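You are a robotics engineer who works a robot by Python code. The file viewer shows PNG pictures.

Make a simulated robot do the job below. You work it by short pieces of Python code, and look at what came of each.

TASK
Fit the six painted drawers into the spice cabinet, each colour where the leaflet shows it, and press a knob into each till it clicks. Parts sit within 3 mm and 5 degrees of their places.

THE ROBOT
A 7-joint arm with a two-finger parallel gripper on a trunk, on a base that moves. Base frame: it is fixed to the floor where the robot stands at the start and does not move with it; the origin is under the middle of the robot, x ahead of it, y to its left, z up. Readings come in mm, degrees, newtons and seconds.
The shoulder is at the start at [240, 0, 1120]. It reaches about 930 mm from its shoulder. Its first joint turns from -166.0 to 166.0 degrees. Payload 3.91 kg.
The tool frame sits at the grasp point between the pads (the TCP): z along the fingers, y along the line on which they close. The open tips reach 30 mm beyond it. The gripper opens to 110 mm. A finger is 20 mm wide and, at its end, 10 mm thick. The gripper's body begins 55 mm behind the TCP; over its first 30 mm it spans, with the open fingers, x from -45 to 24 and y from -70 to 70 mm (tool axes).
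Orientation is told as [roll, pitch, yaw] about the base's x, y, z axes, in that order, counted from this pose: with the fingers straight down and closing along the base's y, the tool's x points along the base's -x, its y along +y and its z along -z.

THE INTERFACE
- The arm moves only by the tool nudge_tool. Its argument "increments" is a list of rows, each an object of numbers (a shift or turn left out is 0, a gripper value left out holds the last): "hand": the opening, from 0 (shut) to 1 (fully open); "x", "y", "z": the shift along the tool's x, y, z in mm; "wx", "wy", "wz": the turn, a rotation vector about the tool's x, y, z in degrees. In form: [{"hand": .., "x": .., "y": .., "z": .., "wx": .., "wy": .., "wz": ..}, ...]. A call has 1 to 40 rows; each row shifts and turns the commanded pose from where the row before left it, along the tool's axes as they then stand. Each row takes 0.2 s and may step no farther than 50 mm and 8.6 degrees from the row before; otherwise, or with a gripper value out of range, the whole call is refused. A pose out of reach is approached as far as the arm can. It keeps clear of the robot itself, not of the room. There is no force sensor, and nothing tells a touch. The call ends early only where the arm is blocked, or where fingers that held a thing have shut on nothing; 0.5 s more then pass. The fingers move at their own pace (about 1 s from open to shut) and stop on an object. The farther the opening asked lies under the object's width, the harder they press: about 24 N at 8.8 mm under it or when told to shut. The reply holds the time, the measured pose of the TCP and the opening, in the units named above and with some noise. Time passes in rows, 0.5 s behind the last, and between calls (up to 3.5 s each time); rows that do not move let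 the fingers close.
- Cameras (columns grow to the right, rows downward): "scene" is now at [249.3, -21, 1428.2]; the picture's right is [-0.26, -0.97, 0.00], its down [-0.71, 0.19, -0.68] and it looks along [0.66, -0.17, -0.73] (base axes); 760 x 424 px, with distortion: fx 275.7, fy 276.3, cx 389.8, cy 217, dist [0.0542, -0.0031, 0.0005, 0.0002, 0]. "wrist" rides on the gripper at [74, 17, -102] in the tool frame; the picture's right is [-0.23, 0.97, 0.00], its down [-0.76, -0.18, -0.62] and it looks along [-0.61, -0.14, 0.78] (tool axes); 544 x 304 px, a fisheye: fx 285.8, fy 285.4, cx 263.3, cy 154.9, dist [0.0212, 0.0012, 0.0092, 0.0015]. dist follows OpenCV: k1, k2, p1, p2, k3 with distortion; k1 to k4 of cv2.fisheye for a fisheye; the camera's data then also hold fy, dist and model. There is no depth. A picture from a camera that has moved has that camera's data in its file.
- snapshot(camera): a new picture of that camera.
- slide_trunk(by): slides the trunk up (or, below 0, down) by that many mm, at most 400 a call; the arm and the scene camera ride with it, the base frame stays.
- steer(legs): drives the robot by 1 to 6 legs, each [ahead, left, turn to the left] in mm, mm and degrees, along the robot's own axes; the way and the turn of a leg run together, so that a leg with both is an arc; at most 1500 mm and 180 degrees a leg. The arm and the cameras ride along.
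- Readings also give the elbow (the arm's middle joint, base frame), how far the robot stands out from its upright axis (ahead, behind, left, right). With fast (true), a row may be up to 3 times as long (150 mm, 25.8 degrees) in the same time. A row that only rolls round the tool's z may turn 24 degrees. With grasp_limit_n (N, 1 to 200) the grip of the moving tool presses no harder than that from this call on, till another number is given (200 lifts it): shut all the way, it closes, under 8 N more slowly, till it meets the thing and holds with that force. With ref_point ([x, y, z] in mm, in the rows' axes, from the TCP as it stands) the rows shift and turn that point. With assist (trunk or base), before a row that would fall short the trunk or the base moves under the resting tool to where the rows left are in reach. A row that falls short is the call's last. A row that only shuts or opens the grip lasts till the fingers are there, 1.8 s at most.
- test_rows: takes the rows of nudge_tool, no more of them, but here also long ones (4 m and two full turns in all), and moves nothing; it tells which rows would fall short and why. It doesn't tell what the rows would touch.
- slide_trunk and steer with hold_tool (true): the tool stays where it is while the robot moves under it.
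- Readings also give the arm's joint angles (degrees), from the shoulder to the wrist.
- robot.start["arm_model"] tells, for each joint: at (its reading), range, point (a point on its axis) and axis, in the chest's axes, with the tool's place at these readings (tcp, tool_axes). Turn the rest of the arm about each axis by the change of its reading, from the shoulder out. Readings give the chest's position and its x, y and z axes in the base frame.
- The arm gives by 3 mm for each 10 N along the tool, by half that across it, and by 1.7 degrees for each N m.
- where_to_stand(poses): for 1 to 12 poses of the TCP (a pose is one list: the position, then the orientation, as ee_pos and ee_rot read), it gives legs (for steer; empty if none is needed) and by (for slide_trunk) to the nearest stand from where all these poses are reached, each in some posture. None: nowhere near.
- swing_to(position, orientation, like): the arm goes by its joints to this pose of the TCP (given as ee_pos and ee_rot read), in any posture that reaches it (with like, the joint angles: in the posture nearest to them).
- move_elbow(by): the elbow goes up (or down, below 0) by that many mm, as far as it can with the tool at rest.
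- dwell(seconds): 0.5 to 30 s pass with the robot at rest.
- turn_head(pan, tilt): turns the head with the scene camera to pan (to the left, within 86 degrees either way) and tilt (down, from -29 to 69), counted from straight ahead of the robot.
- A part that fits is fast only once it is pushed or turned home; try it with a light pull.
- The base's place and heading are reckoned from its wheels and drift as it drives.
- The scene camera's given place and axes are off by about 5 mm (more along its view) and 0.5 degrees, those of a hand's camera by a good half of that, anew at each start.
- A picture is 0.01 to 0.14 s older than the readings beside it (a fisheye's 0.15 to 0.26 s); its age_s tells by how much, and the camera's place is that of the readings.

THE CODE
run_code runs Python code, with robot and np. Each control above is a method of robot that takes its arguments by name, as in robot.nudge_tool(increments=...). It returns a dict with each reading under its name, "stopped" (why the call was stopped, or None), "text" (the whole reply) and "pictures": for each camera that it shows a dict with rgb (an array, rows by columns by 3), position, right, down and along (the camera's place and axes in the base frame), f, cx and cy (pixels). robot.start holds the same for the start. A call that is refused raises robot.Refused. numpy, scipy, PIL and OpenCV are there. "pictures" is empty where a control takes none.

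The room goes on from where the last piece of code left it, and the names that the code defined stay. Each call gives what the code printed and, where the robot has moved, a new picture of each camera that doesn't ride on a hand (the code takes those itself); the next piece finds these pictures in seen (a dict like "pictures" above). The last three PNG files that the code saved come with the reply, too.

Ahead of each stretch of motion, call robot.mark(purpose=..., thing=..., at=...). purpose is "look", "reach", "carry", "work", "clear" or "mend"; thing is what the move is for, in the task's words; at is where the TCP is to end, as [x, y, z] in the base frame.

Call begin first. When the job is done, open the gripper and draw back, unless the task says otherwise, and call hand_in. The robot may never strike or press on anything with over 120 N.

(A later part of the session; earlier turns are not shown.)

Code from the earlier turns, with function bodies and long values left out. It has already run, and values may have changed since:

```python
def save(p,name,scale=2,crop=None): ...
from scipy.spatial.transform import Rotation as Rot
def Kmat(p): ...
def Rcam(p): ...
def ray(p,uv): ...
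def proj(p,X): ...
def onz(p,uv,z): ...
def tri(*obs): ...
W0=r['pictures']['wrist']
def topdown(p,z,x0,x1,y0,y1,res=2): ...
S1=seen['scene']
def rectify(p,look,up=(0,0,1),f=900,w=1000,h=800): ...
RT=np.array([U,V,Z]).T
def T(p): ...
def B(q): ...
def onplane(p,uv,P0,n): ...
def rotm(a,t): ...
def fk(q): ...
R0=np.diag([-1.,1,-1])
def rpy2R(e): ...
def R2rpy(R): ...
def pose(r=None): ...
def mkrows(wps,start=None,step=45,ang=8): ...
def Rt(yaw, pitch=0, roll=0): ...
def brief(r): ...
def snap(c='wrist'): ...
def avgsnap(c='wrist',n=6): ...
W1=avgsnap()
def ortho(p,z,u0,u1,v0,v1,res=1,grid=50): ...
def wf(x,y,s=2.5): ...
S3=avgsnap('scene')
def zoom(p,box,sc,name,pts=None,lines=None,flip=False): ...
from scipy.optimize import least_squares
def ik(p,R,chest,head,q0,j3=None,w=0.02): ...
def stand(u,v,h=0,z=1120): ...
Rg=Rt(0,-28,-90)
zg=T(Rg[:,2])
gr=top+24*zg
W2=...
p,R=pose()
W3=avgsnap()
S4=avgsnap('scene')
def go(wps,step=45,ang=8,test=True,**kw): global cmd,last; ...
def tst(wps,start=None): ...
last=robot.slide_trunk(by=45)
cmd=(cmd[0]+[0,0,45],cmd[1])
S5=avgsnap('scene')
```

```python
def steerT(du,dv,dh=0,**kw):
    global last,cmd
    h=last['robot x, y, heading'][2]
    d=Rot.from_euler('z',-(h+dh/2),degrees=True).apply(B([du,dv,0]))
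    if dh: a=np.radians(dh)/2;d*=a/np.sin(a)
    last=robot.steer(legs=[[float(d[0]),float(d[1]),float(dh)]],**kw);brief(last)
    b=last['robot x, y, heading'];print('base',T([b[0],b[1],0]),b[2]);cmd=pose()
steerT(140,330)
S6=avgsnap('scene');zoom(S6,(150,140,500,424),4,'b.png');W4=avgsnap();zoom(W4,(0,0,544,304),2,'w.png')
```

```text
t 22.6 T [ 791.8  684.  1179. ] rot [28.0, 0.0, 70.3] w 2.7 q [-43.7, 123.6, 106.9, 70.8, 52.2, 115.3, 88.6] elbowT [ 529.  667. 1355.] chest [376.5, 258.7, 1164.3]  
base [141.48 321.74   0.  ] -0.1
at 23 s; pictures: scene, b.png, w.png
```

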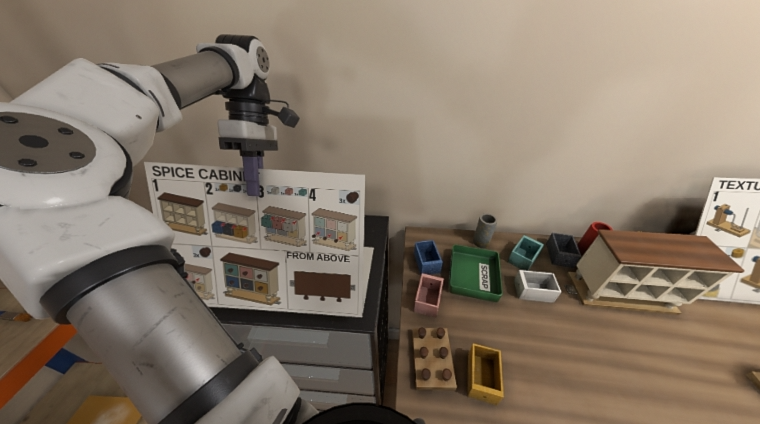

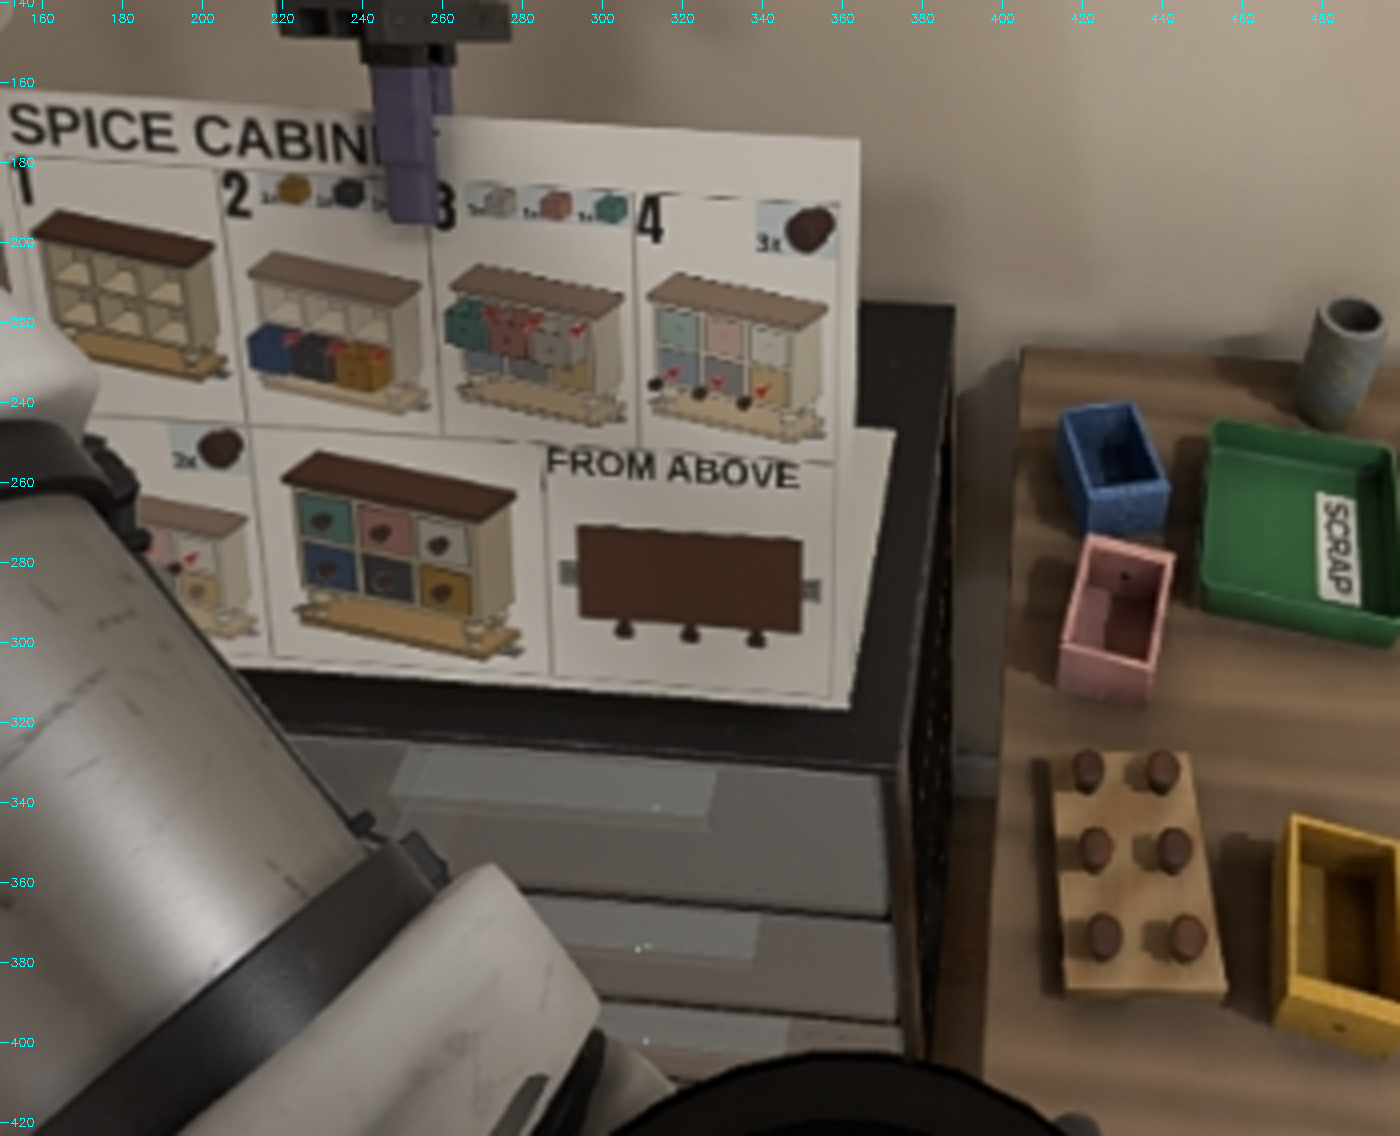

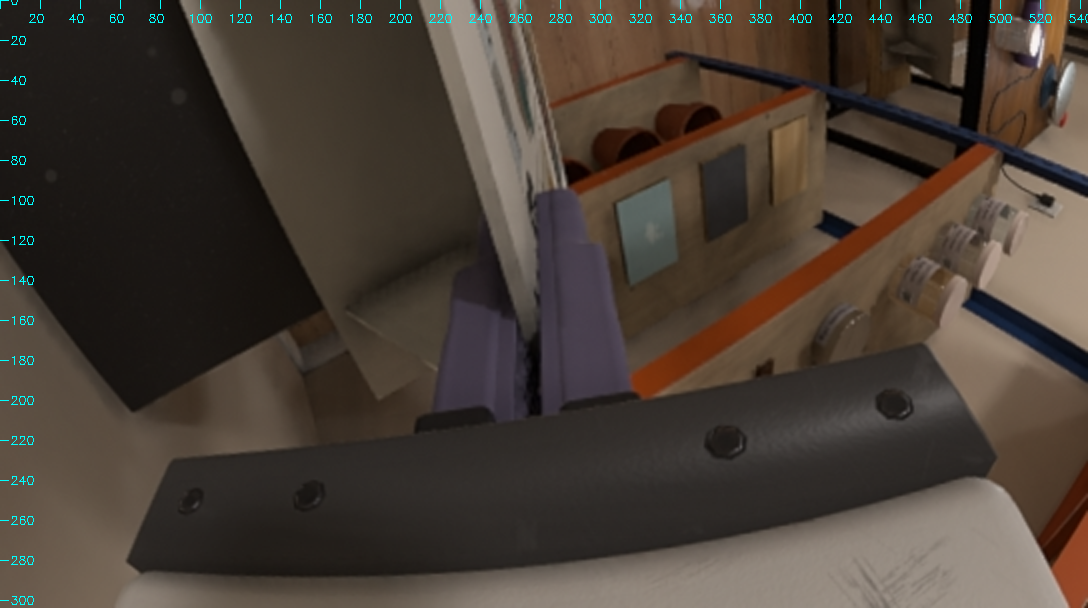

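```python
def tt(*o):
    X,e=tri(*o);print(T(X),e)
tt((S3,(253,261)),(S6,(374.5,331)))
tt((S3,(303,175.5)),(S6,(388,215.5)))
tt((S3,(303,175.5)),(S6,(388,215.5)),(W1,wf(55,402)))
tt((S3,(197,168.7)),(W4,(66.5,205.5)))
tt((S3,(208.7,217)),(W4,(89,48)))
tt((S3,(226,199.5)),(W4,(25.3,87.5)))
print('table');tt((S3,(255,326)),(S5,(262,335.5)),(W0,(497,103)))
tt((S6,(404.7,226)),(W1,wf(126,408)))
tt((S6,(404.7,226)),(S1,(611,224)))
zoom(S6,(400,205,600,325),7,'a.png');zoom(S6,(560,215,750,325),7,'b.png');zoom(S6,(400,315,520,415),10,'c.png')
```

```text
[665.8  446.85 879.7 ] [0.3, 0.4]
[1064.38  451.22  870.1 ] [0.4, 0.5]
[1047.84  446.97  880.9 ] [1.2, 1.2, 1.7]
[1040.2   823.65  890.4 ] [2.2, 4.0]
[865.6 661.2 850.8] [10.4, 18.9]
[972.1  666.49 844.5 ] [10.2, 21.1]
table
[509.55 377.2  854.6 ] [1.8, 2.0, 3.2]
[1052.01  394.37  834.8 ] [0.2, 0.4]
[1060.97  396.64  822.9 ] [1.1, 1.7]
at 23 s; pictures: a.png, b.png, c.png
```

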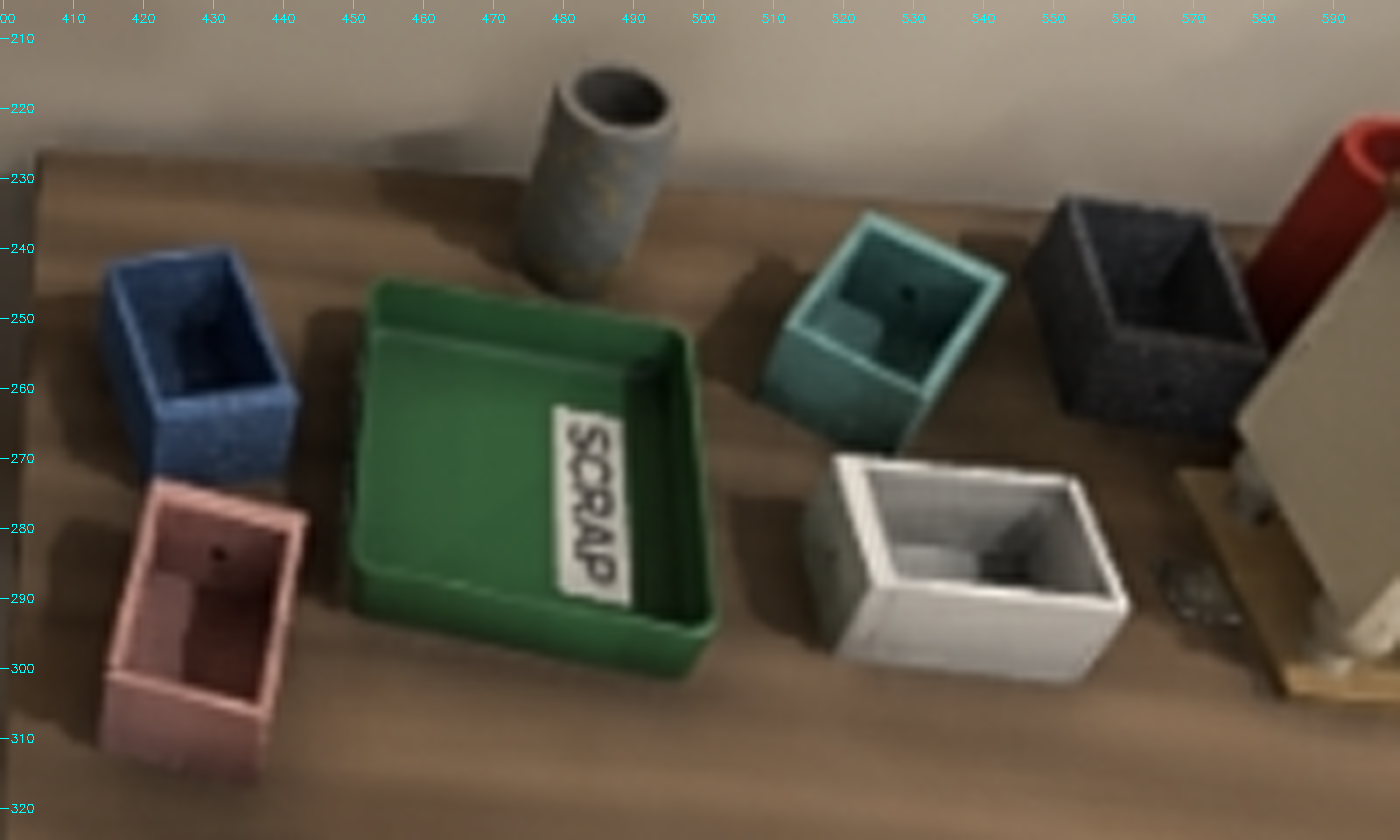

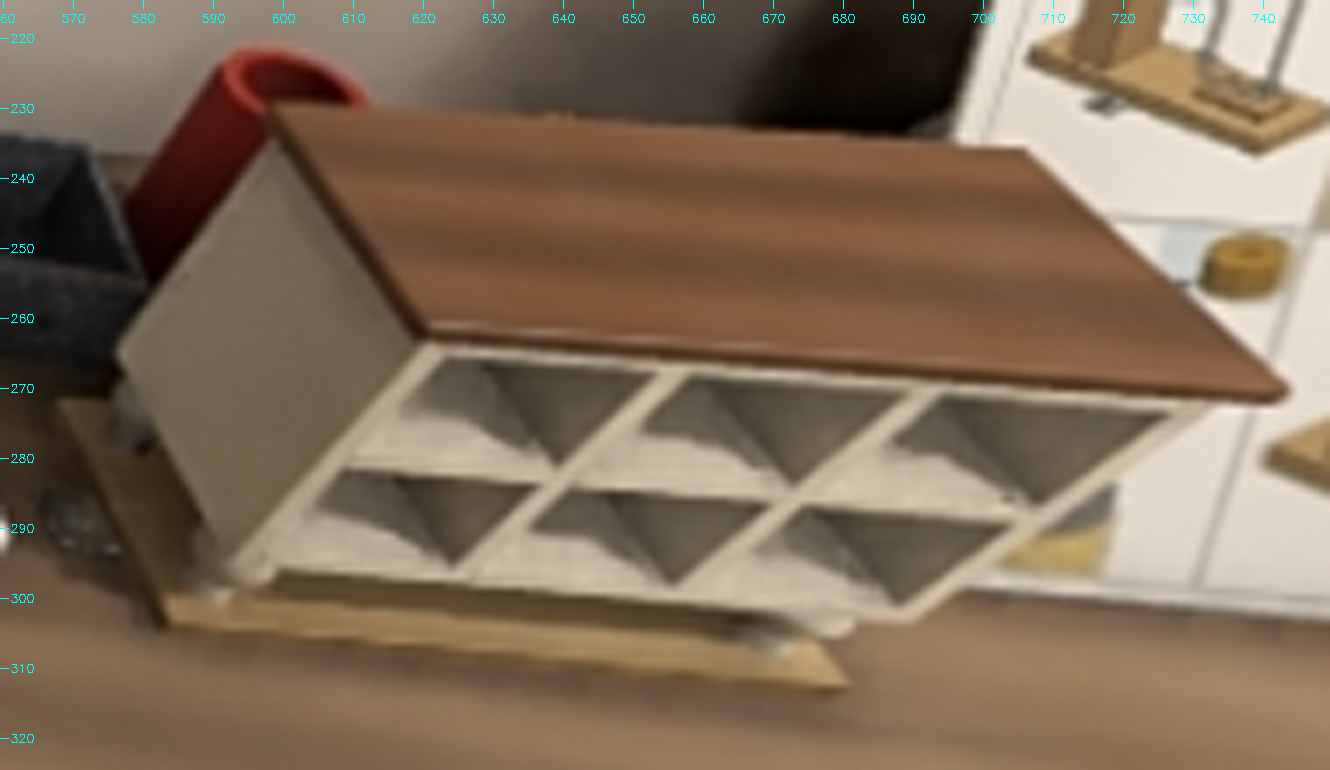

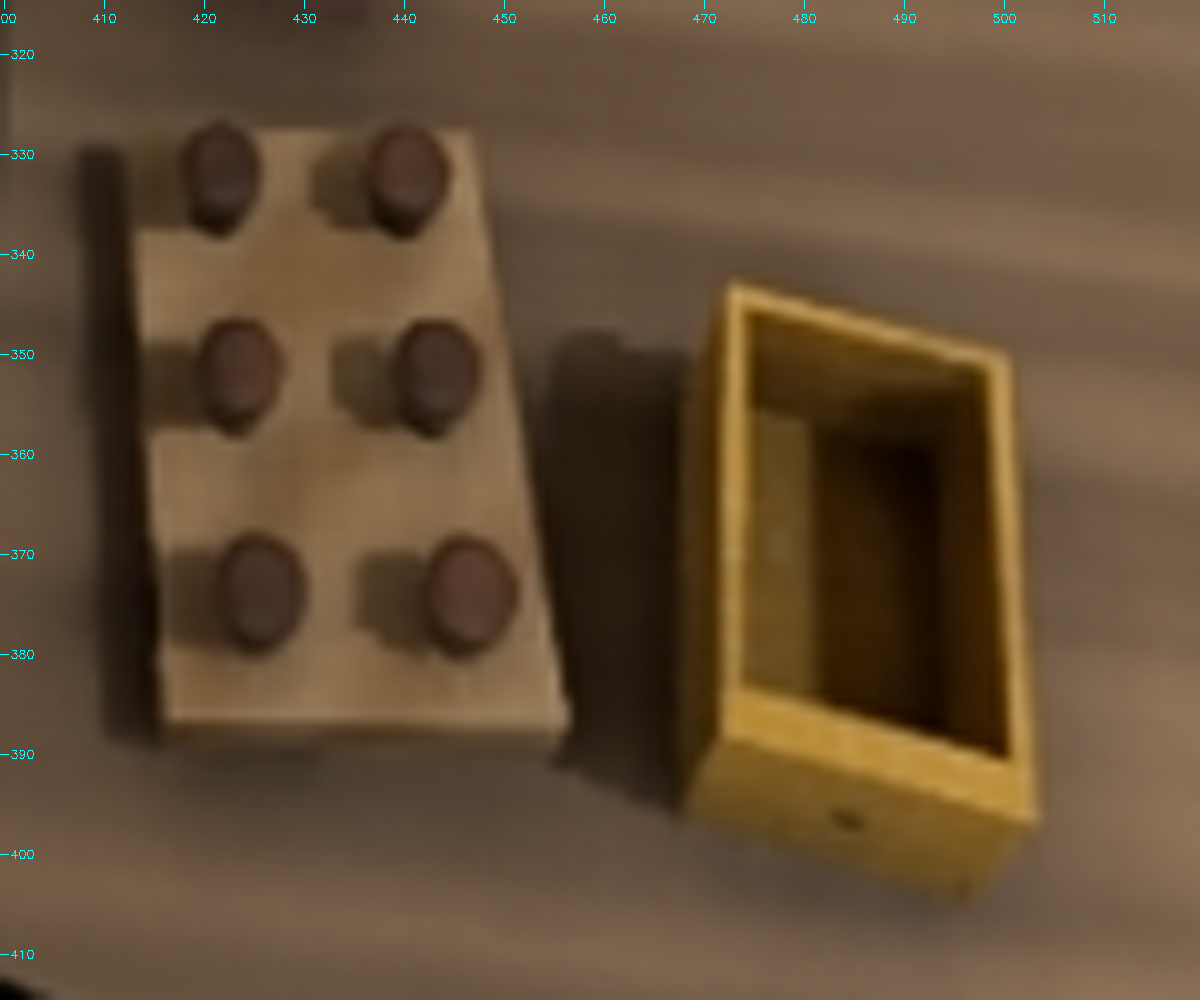

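```python
Rg2=cmd[1]
go([(B([808,684,1142]),Rg2,{'step':15}),(B([808,684,1125]),Rg2,{'step':4})])
W5=avgsnap();zoom(W5,(0,0,544,304),2,'w.png');S7=avgsnap('scene');zoom(S7,(200,220,400,350),6,'b.png')
```

```text
t 24.5 T [ 809.2  684.6 1128. ] rot [28.9, 0.0, 70.2] w 2.7 q [-40.9, 118.6, 109.2, 69.9, 55.2, 112.7, 87.4] elbowT [ 550.  670. 1327.] chest [377.3, 260.4, 1165.2]  
   err [1.24 0.59 3.  ] [-0.   0.9 -0.1]
at 25 s; pictures: scene, w.png, b.png
```

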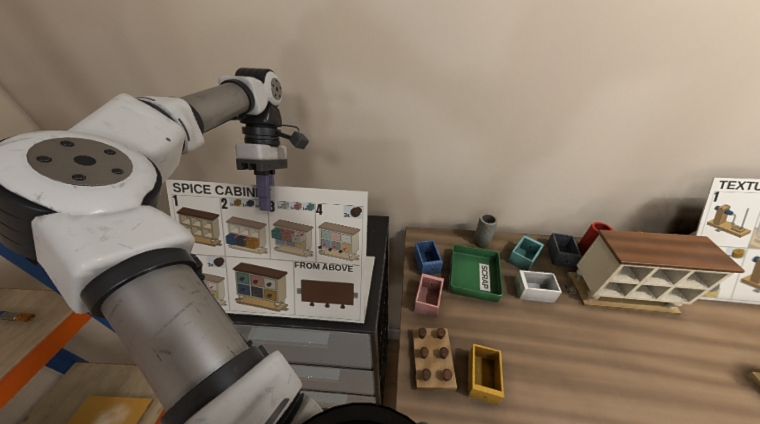

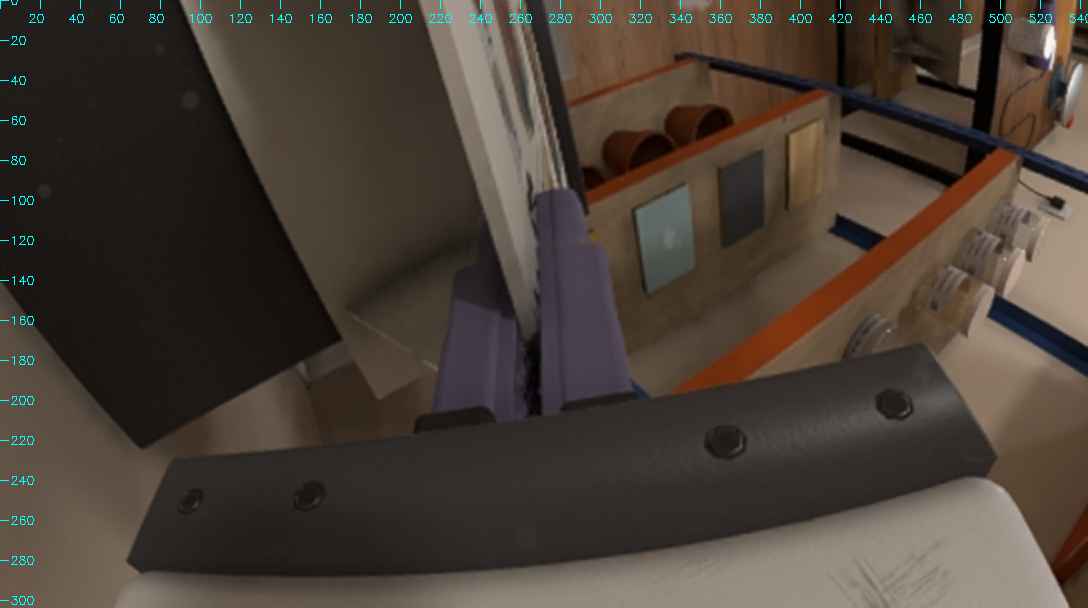

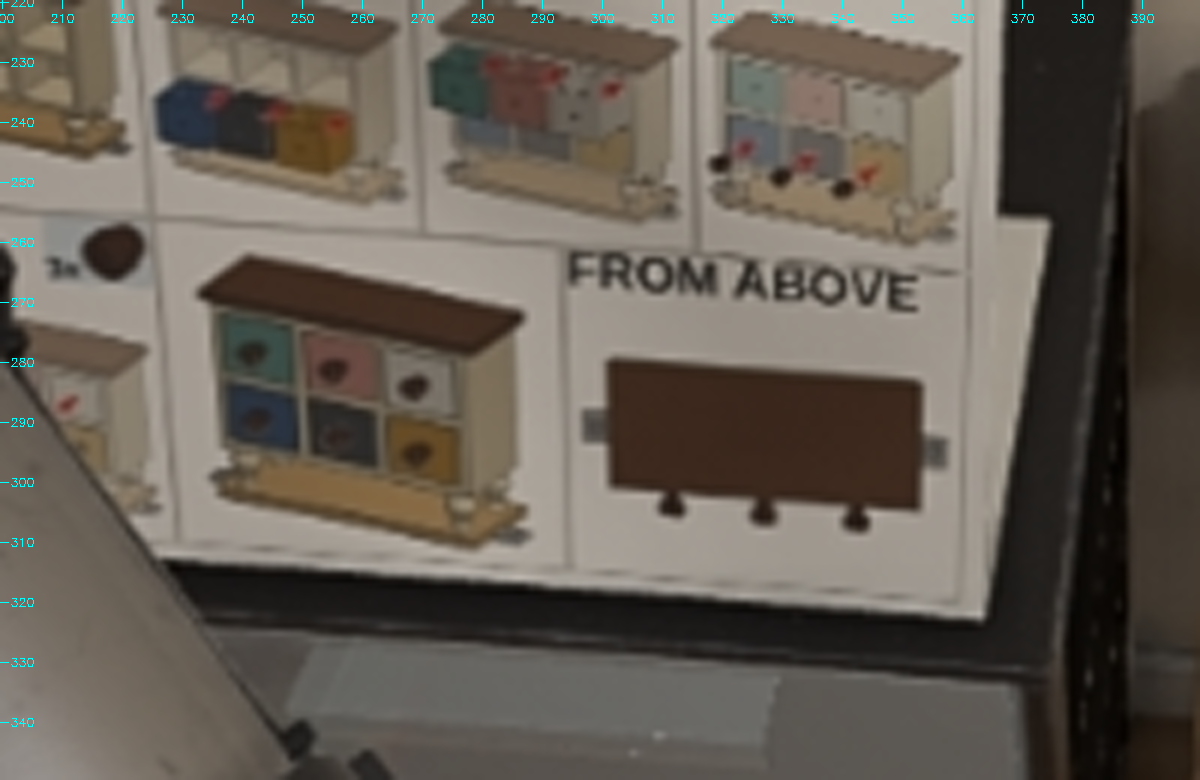

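```python
Pleaf=(B([808,684,1125]),Rg2);baseLeaf=last['robot x, y, heading']
up=np.array([808,684,1125])-68*zg
robot.mark(purpose='clear',thing='leaflet',at=B(up).tolist())
tst([(B(up),Rg2),(B(up+[-30,-20,25]),Rt(0,-15,-75))])
tst([(B([808,684,1125]-30*zg),Rg2),(B([815,670,1195]),Rt(0,-15,-85)),(B([760,560,1230]),Rt(0,5,-50))])
zoom(W2,(0,60,190,210),7,'a.png');zoom(W3,(0,0,170,245),5,'b.png');zoom(W1,(260,0,520,190),5.5,'c.png')
```

```text
5 would fall short: row 2 (row 2: joint 2, 6 at its end (1 is at the shoulder); short by 8.0 mm and 0.0 degrees; another posture of the arm reaches the last pose; with assist the robot looks for a place from which the rows are in reach)
9 every row is in reach
at 25 s; pictures: scene, a.png, b.png, c.png
```

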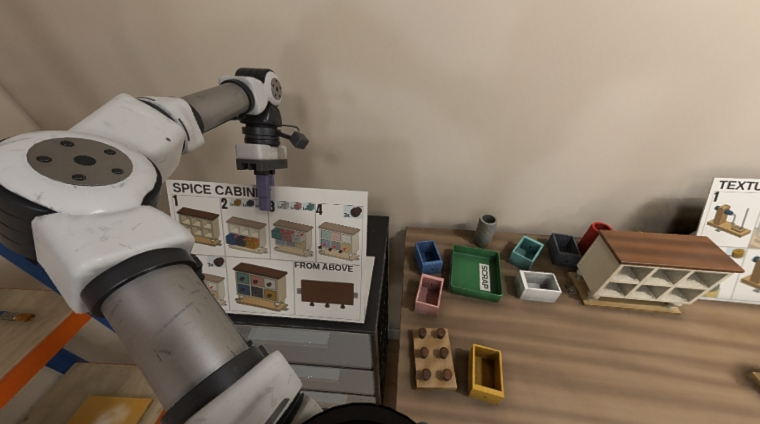

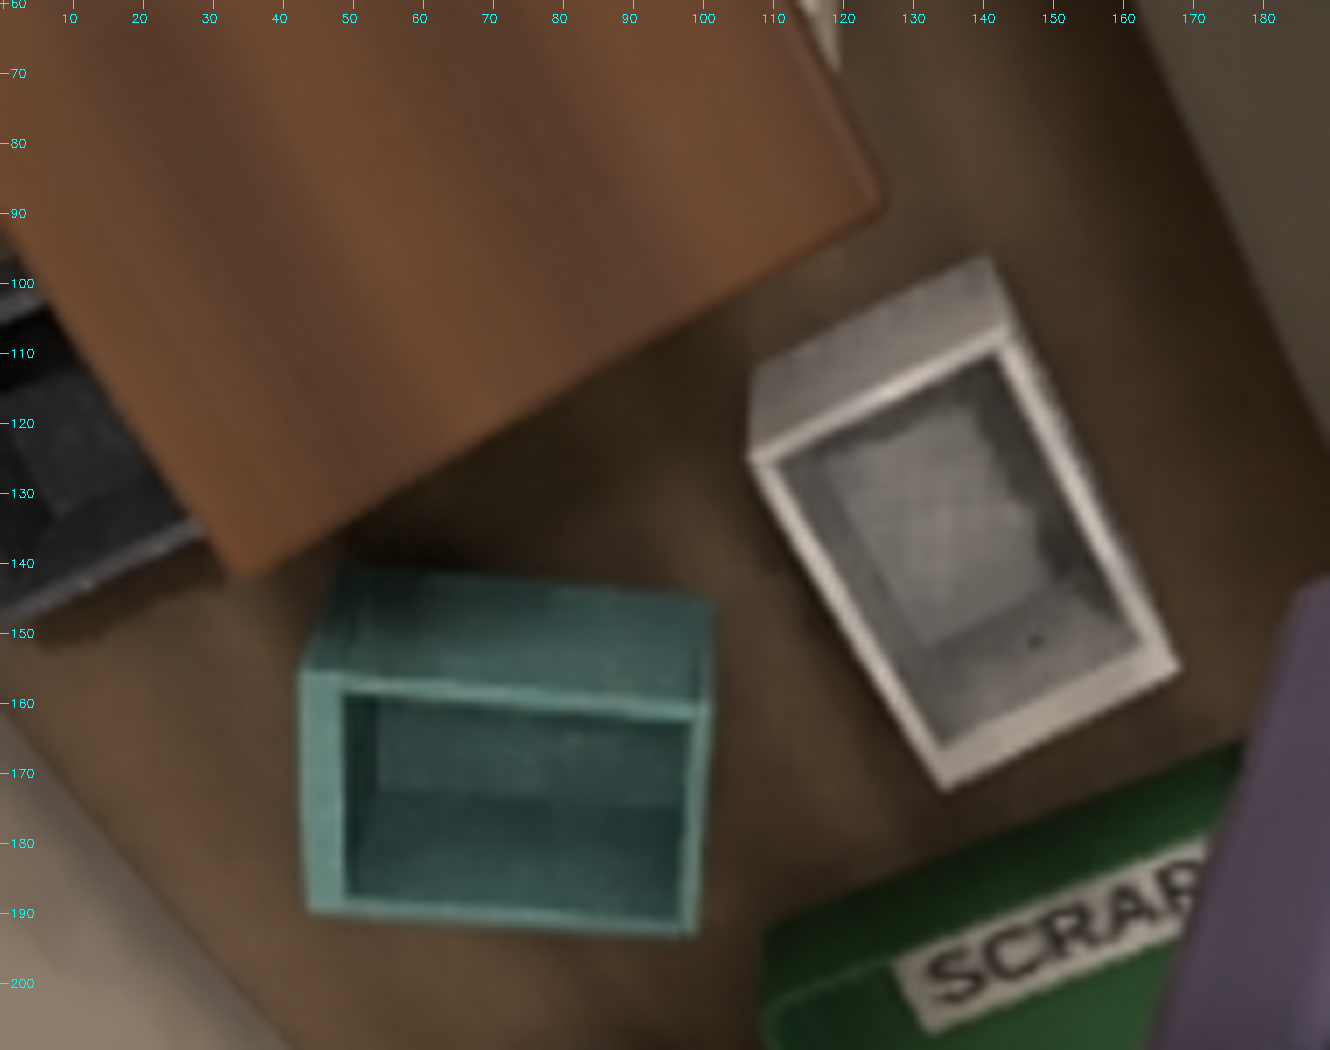

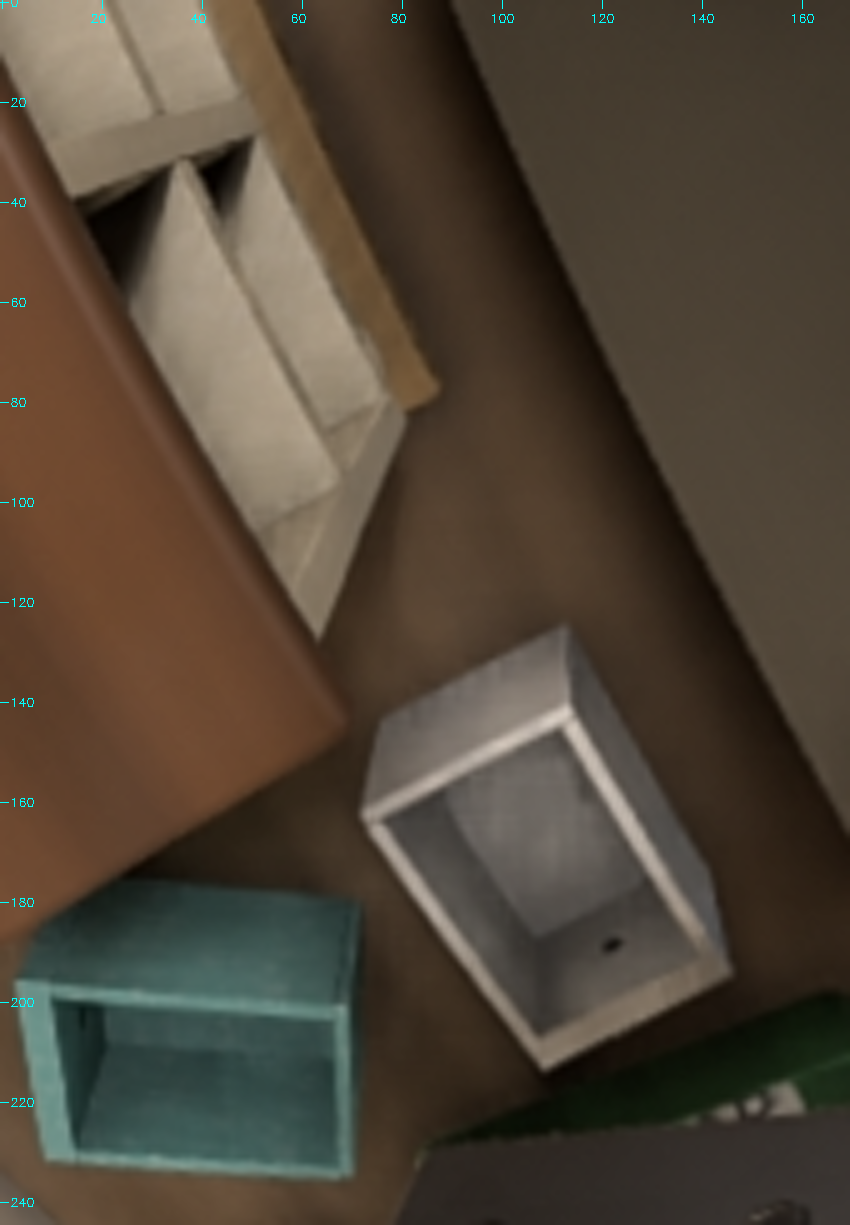

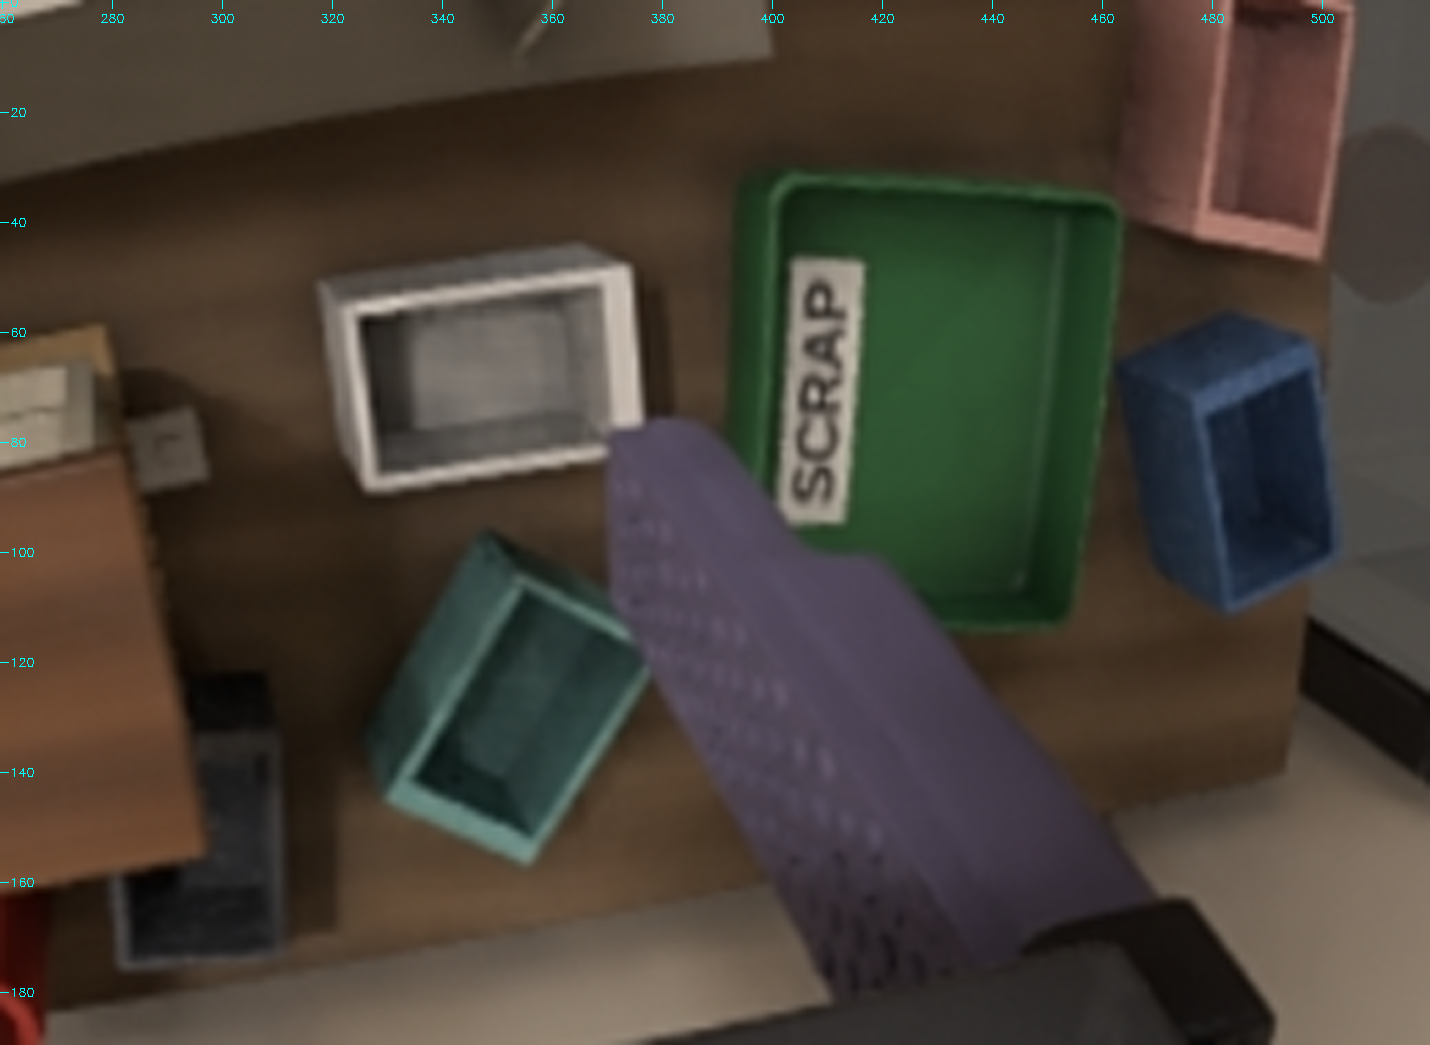

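```python
robot.mark(purpose='clear',thing='leaflet',at=B([760,560,1230]).tolist())
go([(B([808,684,1126]),Rg2,{'hand':80}),(B([808,684,1126]),Rg2),(B([808,684,1126]),Rg2),(B([808,684,1125]-30*zg),Rg2),(B([815,670,1195]),Rt(0,-15,-85)),(B([760,560,1230]),Rt(0,5,-50))])
for i in range(3):
    q=snap();print(q['position'],q['right'],q['along'],q['age_s'])
p,R=pose()
np.set_printoptions(precision=4)
print(R.T@(q['position']-p),cmd[1].T@(q['position']-cmd[0]));print(R.T@Rcam(q));print(R0.T@Rcam(W0))
np.set_printoptions(precision=2)
W6=avgsnap();zoom(W6,(0,0,544,304),2,'w.png')
```

```text
t 27.4 T [ 760.3  561.2 1230.5] rot [-4.0, -3.4, 30.4] w 80.4 q [-62.1, 113.1, 64.8, 105.8, 62.8, 101.3, 97.2] elbowT [ 435.  719. 1320.] chest [377.5, 260.6, 1165.6]  
   err [0.34 1.24 0.5 ] [ 0.04 -0.25  0.08]
[ 823.9  251.6 1327.9] [-0.29  0.95 -0.05] [ 0.66  0.16 -0.73] 0.216
[ 823.9  251.6 1327.9] [-0.29  0.95 -0.05] [ 0.66  0.16 -0.73] 0.216
[ 823.9  251.6 1327.9] [-0.29  0.95 -0.05] [ 0.66  0.16 -0.73] 0.216
[  74.028    17.8169 -103.4647] [  73.2117   18.5057 -103.6314]
[[-0.2274 -0.7607 -0.6079]
 [ 0.9737 -0.1787 -0.1406]
 [-0.0017 -0.624   0.7814]]
[[-0.2266 -0.7623 -0.6062]
 [ 0.974  -0.1774 -0.141 ]
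 [ 0.     -0.6224  0.7827]]
at 27 s; pictures: scene, w.png
```

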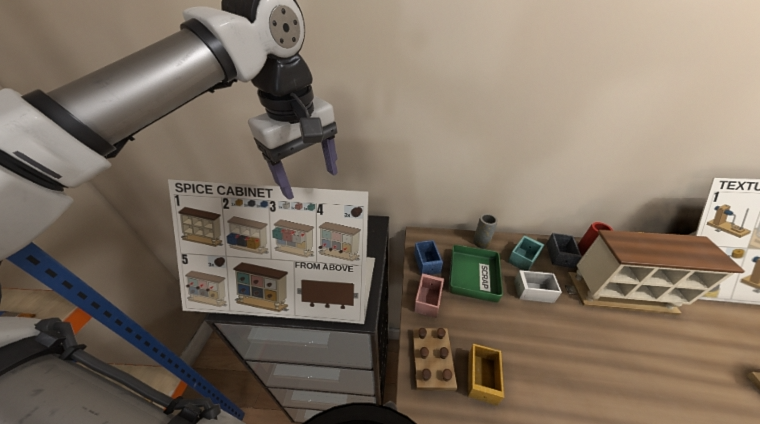

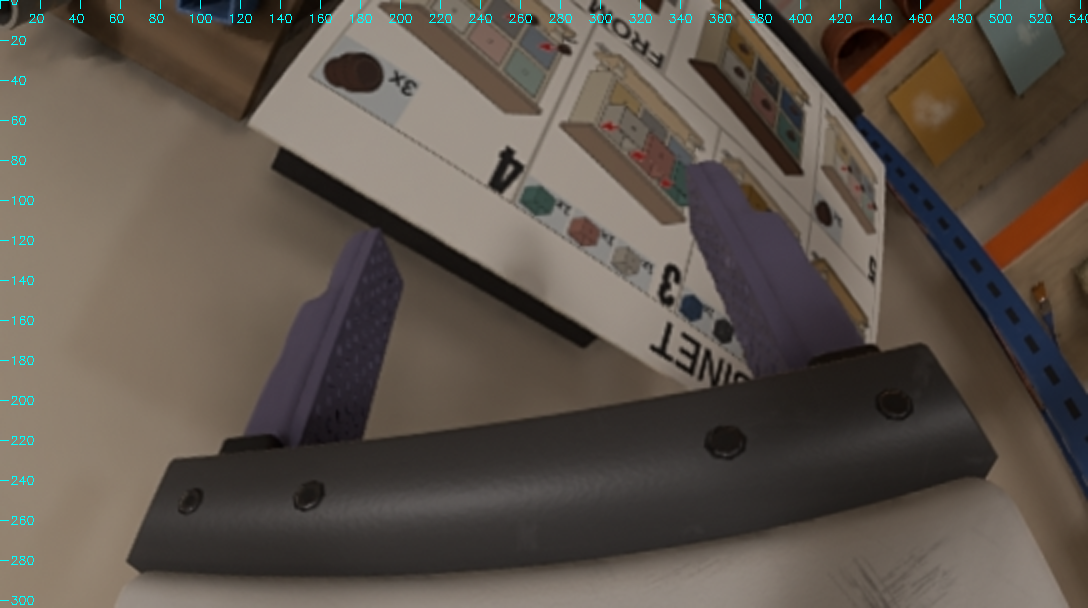

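```python
def ortho3(M):
    u_,_,v_=np.linalg.svd(M);return u_@v_
MR=ortho3(np.array([[-0.227,-0.7615,-0.607],[0.9739,-0.178,-0.1408],[-0.0008,-0.6232,0.782]]));Mt=np.array([73.3,18.0,-103.7])
def toolT(p):  # tool pose in table frame from a wrist picture
    R=ortho3(Rcam(p))@MR.T;return T(p['position']-R@Mt),RT.T@R
def rv(v): return Rot.from_rotvec(np.radians(v)).as_matrix()
def Rz(a): a=np.radians(a);return np.array([[np.cos(a),-np.sin(a),0],[np.sin(a),np.cos(a),0],[0,0,1]])
PIV=np.array([800.,-180,0])
def mk(p,pos,R):
    q=dict(p);q['position']=pos;q['right'],q['down'],q['along']=R.T;return q
def camT(p,cw,cs,dr=(0,0,0)):
    if p['model']=='fisheye':
        t,R=toolT(p);pos=t+R@(Mt+cw[:3]);Rc=R@rv(cw[3:6])@MR
    else:
        Rc=RT.T@ortho3(Rcam(p));pos=T(p['position'])+Rc@cs[:3];Rc=Rc@rv(cs[3:])
    D=Rz(dr[2]);return mk(p,D@(pos-PIV)+PIV+[dr[0],dr[1],0],D@Rc)
def zz(sc,o,d): return {k:((np.array(v)+.5)/sc-.5+o) for k,v in d.items()}
# keys: (drawer, f/r, side(+1 = drawer's left looking front->rear), top)
obs={
'W2':zz(7,(0,60),{('white',1,1,1):(748,458),('white',1,-1,1):(1007,326),('white',0,-1,1):(1181,670),('white',0,1,1):(945,792),('white',1,-1,0):(989,254),
 ('green',0,1,1):(302,668),('green',1,1,1):(708,705),('green',1,-1,1):(694,936),('green',0,-1,1):(307,912),'roofRL':(243,582)}),
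'W3':zz(5,(0,0),{('white',1,1,1):(360,817),('white',1,-1,1):(572,706),('white',0,-1,1):(734,973),('white',0,1,1):(544,1073),('white',1,-1,0):(568,624),
 ('green',0,1,1):(15,980),('green',1,1,1):(347,1006),('green',1,-1,1):(352,1179),('green',0,-1,1):(47,1161)}),
'W1':zz(5.5,(260,0),{('white',1,-1,1):(338,302),('white',0,-1,1):(630,263),('white',1,1,1):(366,493),('white',1,-1,0):(317,285),('green',1,1,1):(517,573),('green',0,1,1):(385,797),('green',0,-1,1):(528,864),
 ('blue',0,1,1):(1312,341),('blue',1,1,1):(1340,558),('blue',1,-1,1):(1227,614),('pink',0,1,1):(1197,236),('pink',0,-1,1):(1323,261),('dark',0,1,1):(277,730),('dark',1,1,1):(284,957),('dark',1,-1,1):(119,969),'roofRL':(205,854)}),
'S6':{**zz(7,(400,205),{('white',0,1,1):(835,454),('white',0,-1,1):(874,587),('white',1,-1,1):(1129,604),('white',1,1,1):(1077,476),('white',1,-1,0):(1080,681),('white',0,-1,0):(831,657),
 ('green',0,-1,1):(866,211),('green',0,1,1):(1006,275),('green',1,1,1):(925,398),('green',1,-1,1):(785,325),('blue',1,1,1):(104,265),('blue',1,-1,1):(231,247),('blue',0,-1,1):(298,399),('blue',0,1,1):(157,413),
 ('pink',0,-1,1):(155,479),('pink',0,1,1):(307,513),('pink',1,1,1):(268,714),('pink',1,-1,1):(107,675),('dark',1,1,1):(1063,196),('dark',1,-1,1):(1208,215),('dark',0,-1,1):(1268,357),('dark',0,1,1):(1113,343)}),
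 **zz(10,(400,315),{('yellow',1,1,1):(729,281),('yellow',1,-1,1):(1008,353),('yellow',0,-1,1):(1040,824),('yellow',0,1,1):(718,735),('yellow',0,1,0):(680,808),('yellow',0,-1,0):(967,902)}),**zz(7,(560,215),{'roofRL':(272,102)})}}
fing=[(43.6,1,-1,(222.2,106.3)),(43.6,-1,-1,(231.5,134.5)),(43.6,1,1,(307,89.3)),(110,1,1,(370,78.1)),(110,-1,1,(370.9,108.3)),(110,1,-1,(164.4,120)),(110,-1,-1,(178,145.8)),(80.4,1,-1,(188.8,113.8)),(80.4,-1,-1,(200.8,139.8)),(80.4,1,1,(343.8,82.8))]
class Par:
    def __init__(s,**k): s.k={a:(np.array(b[0],float),np.ones(len(b[0]))*b[1]) for a,b in k.items()}
    def x0(s): return np.concatenate([v[0] for v in s.k.values()])
    def sg(s): return np.concatenate([v[1] for v in s.k.values()])
    def un(s,x):
        o={};i=0
        for a,v in s.k.items(): o[a]=x[i:i+len(v[0])];i+=len(v[0])
        return o
    def solve(s,f,x=None,show=True,loss='soft_l1'):
        o=least_squares(lambda x:np.r_[f(s.un(x)),(x-s.x0())/s.sg()],s.x0() if x is None else x,loss=loss)
        sd=s.un(np.sqrt(np.diag(np.linalg.pinv(o.jac.T@o.jac))));r=s.un(o.x);s.x=o.x
        if show:
            for a in r: print(a,r[a],'+-',sd[a])
            print('rms',np.sqrt(np.mean(f(r)**2)).round(2),len(o.fun))
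        return r
P=Par(cw=([0]*6,[3,3,3,.4,.4,.4]),cs=([0]*6,[4,4,8,.5,.5,.5]),dr=([0]*3,[6,6,.5]),dim=([87,57,55,836],10),fg=([10,30,0],[.7,1,.5]),roofRL=([900,-65,1009],50),
 white=([830,85,-90],50),green=([975,15,145],50),blue=([860,315,15],50),pink=([815,315,170],50),dark=([925,-75,0],50),yellow=([570,225,-10],50))
PIC=dict(W1=W1,W2=W2,W3=W3,S6=S6)
def dpt(d,dim,k): return np.array([d[0],d[1],dim[3]])+Rz(d[2])@np.array([k[0]*dim[0],k[1]*dim[1]/2,k[2]*dim[2]])
def fres(x):
    c=mk(W1,Mt+x['cw'][:3],rv(x['cw'][3:6])@MR)
    return (proj(c,[[a*x['fg'][0],b*(w+x['fg'][2])/2,x['fg'][1]] for w,a,b,_ in fing])-np.array([f_[3] for f_ in fing])).ravel()/.6
def f1(x):
    e=[fres(x)]
    for n,o in obs.items():
        c=camT(PIC[n],x['cw'],x['cs'],x['dr'] if n=='S6' else (0,0,0))
        e.append((proj(c,[x[k] if isinstance(k,str) else dpt(x[k[0]],x['dim'],k[1:]) for k in o])-np.array(list(o.values()))).ravel()/.5)
    return np.concatenate(e)
X1=P.solve(f1);print(fres(X1))
```

```text
cw [-1.01 -3.13  5.4   0.12  0.16 -0.08] +- [0.64 0.46 1.07 0.09 0.14 0.16]
cs [ 3.41  1.03 10.53 -0.02  0.38 -0.29] +- [5.94 3.5  5.67 0.27 0.39 0.3 ]
dr [  1.71 -18.84   0.12] +- [5.21 7.78 0.39]
dim [ 80.42  53.36  44.97 859.53] +- [0.58 0.42 1.11 2.31]
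fg [ 8.94 29.99  0.02] +- [0.15 0.97 0.4 ]
roofRL [ 883.13  -66.7  1029.44] +- [1.14 0.67 1.81]
white [823.04  74.07 -90.63] +- [0.99 1.19 0.36]
green [960.69   7.09 143.89] +- [1.43 1.06 0.37]
blue [848.56 289.72  15.48] +- [1.52 2.43 0.76]
pink [810.63 291.45 168.79] +- [1.38 2.36 0.72]
dark [912.03 -69.67  -6.64] +- [1.29 1.01 0.55]
yellow [569.59 202.18  -9.2 ] +- [1.77 2.23 0.59]
rms 0.89 191
[-0.53  0.03  0.46 -0.4  -1.01 -0.37  1.13  0.05  1.25  0.26  0.56 -0.28 -1.4  -0.55  0.57  0.13 -0.33  1.3  -2.16 -0.17]
at 27 s; pictures: none, as the robot has not moved
```

```python
zoom(S5,(390,180,555,265),9,'a.png');zoom(W1,(110,30,310,180),7,'b.png');S8=avgsnap('scene');zoom(S8,(240,60,360,205),7,'c.png')
```

```text
at 27 s; pictures: a.png, b.png, c.png
```

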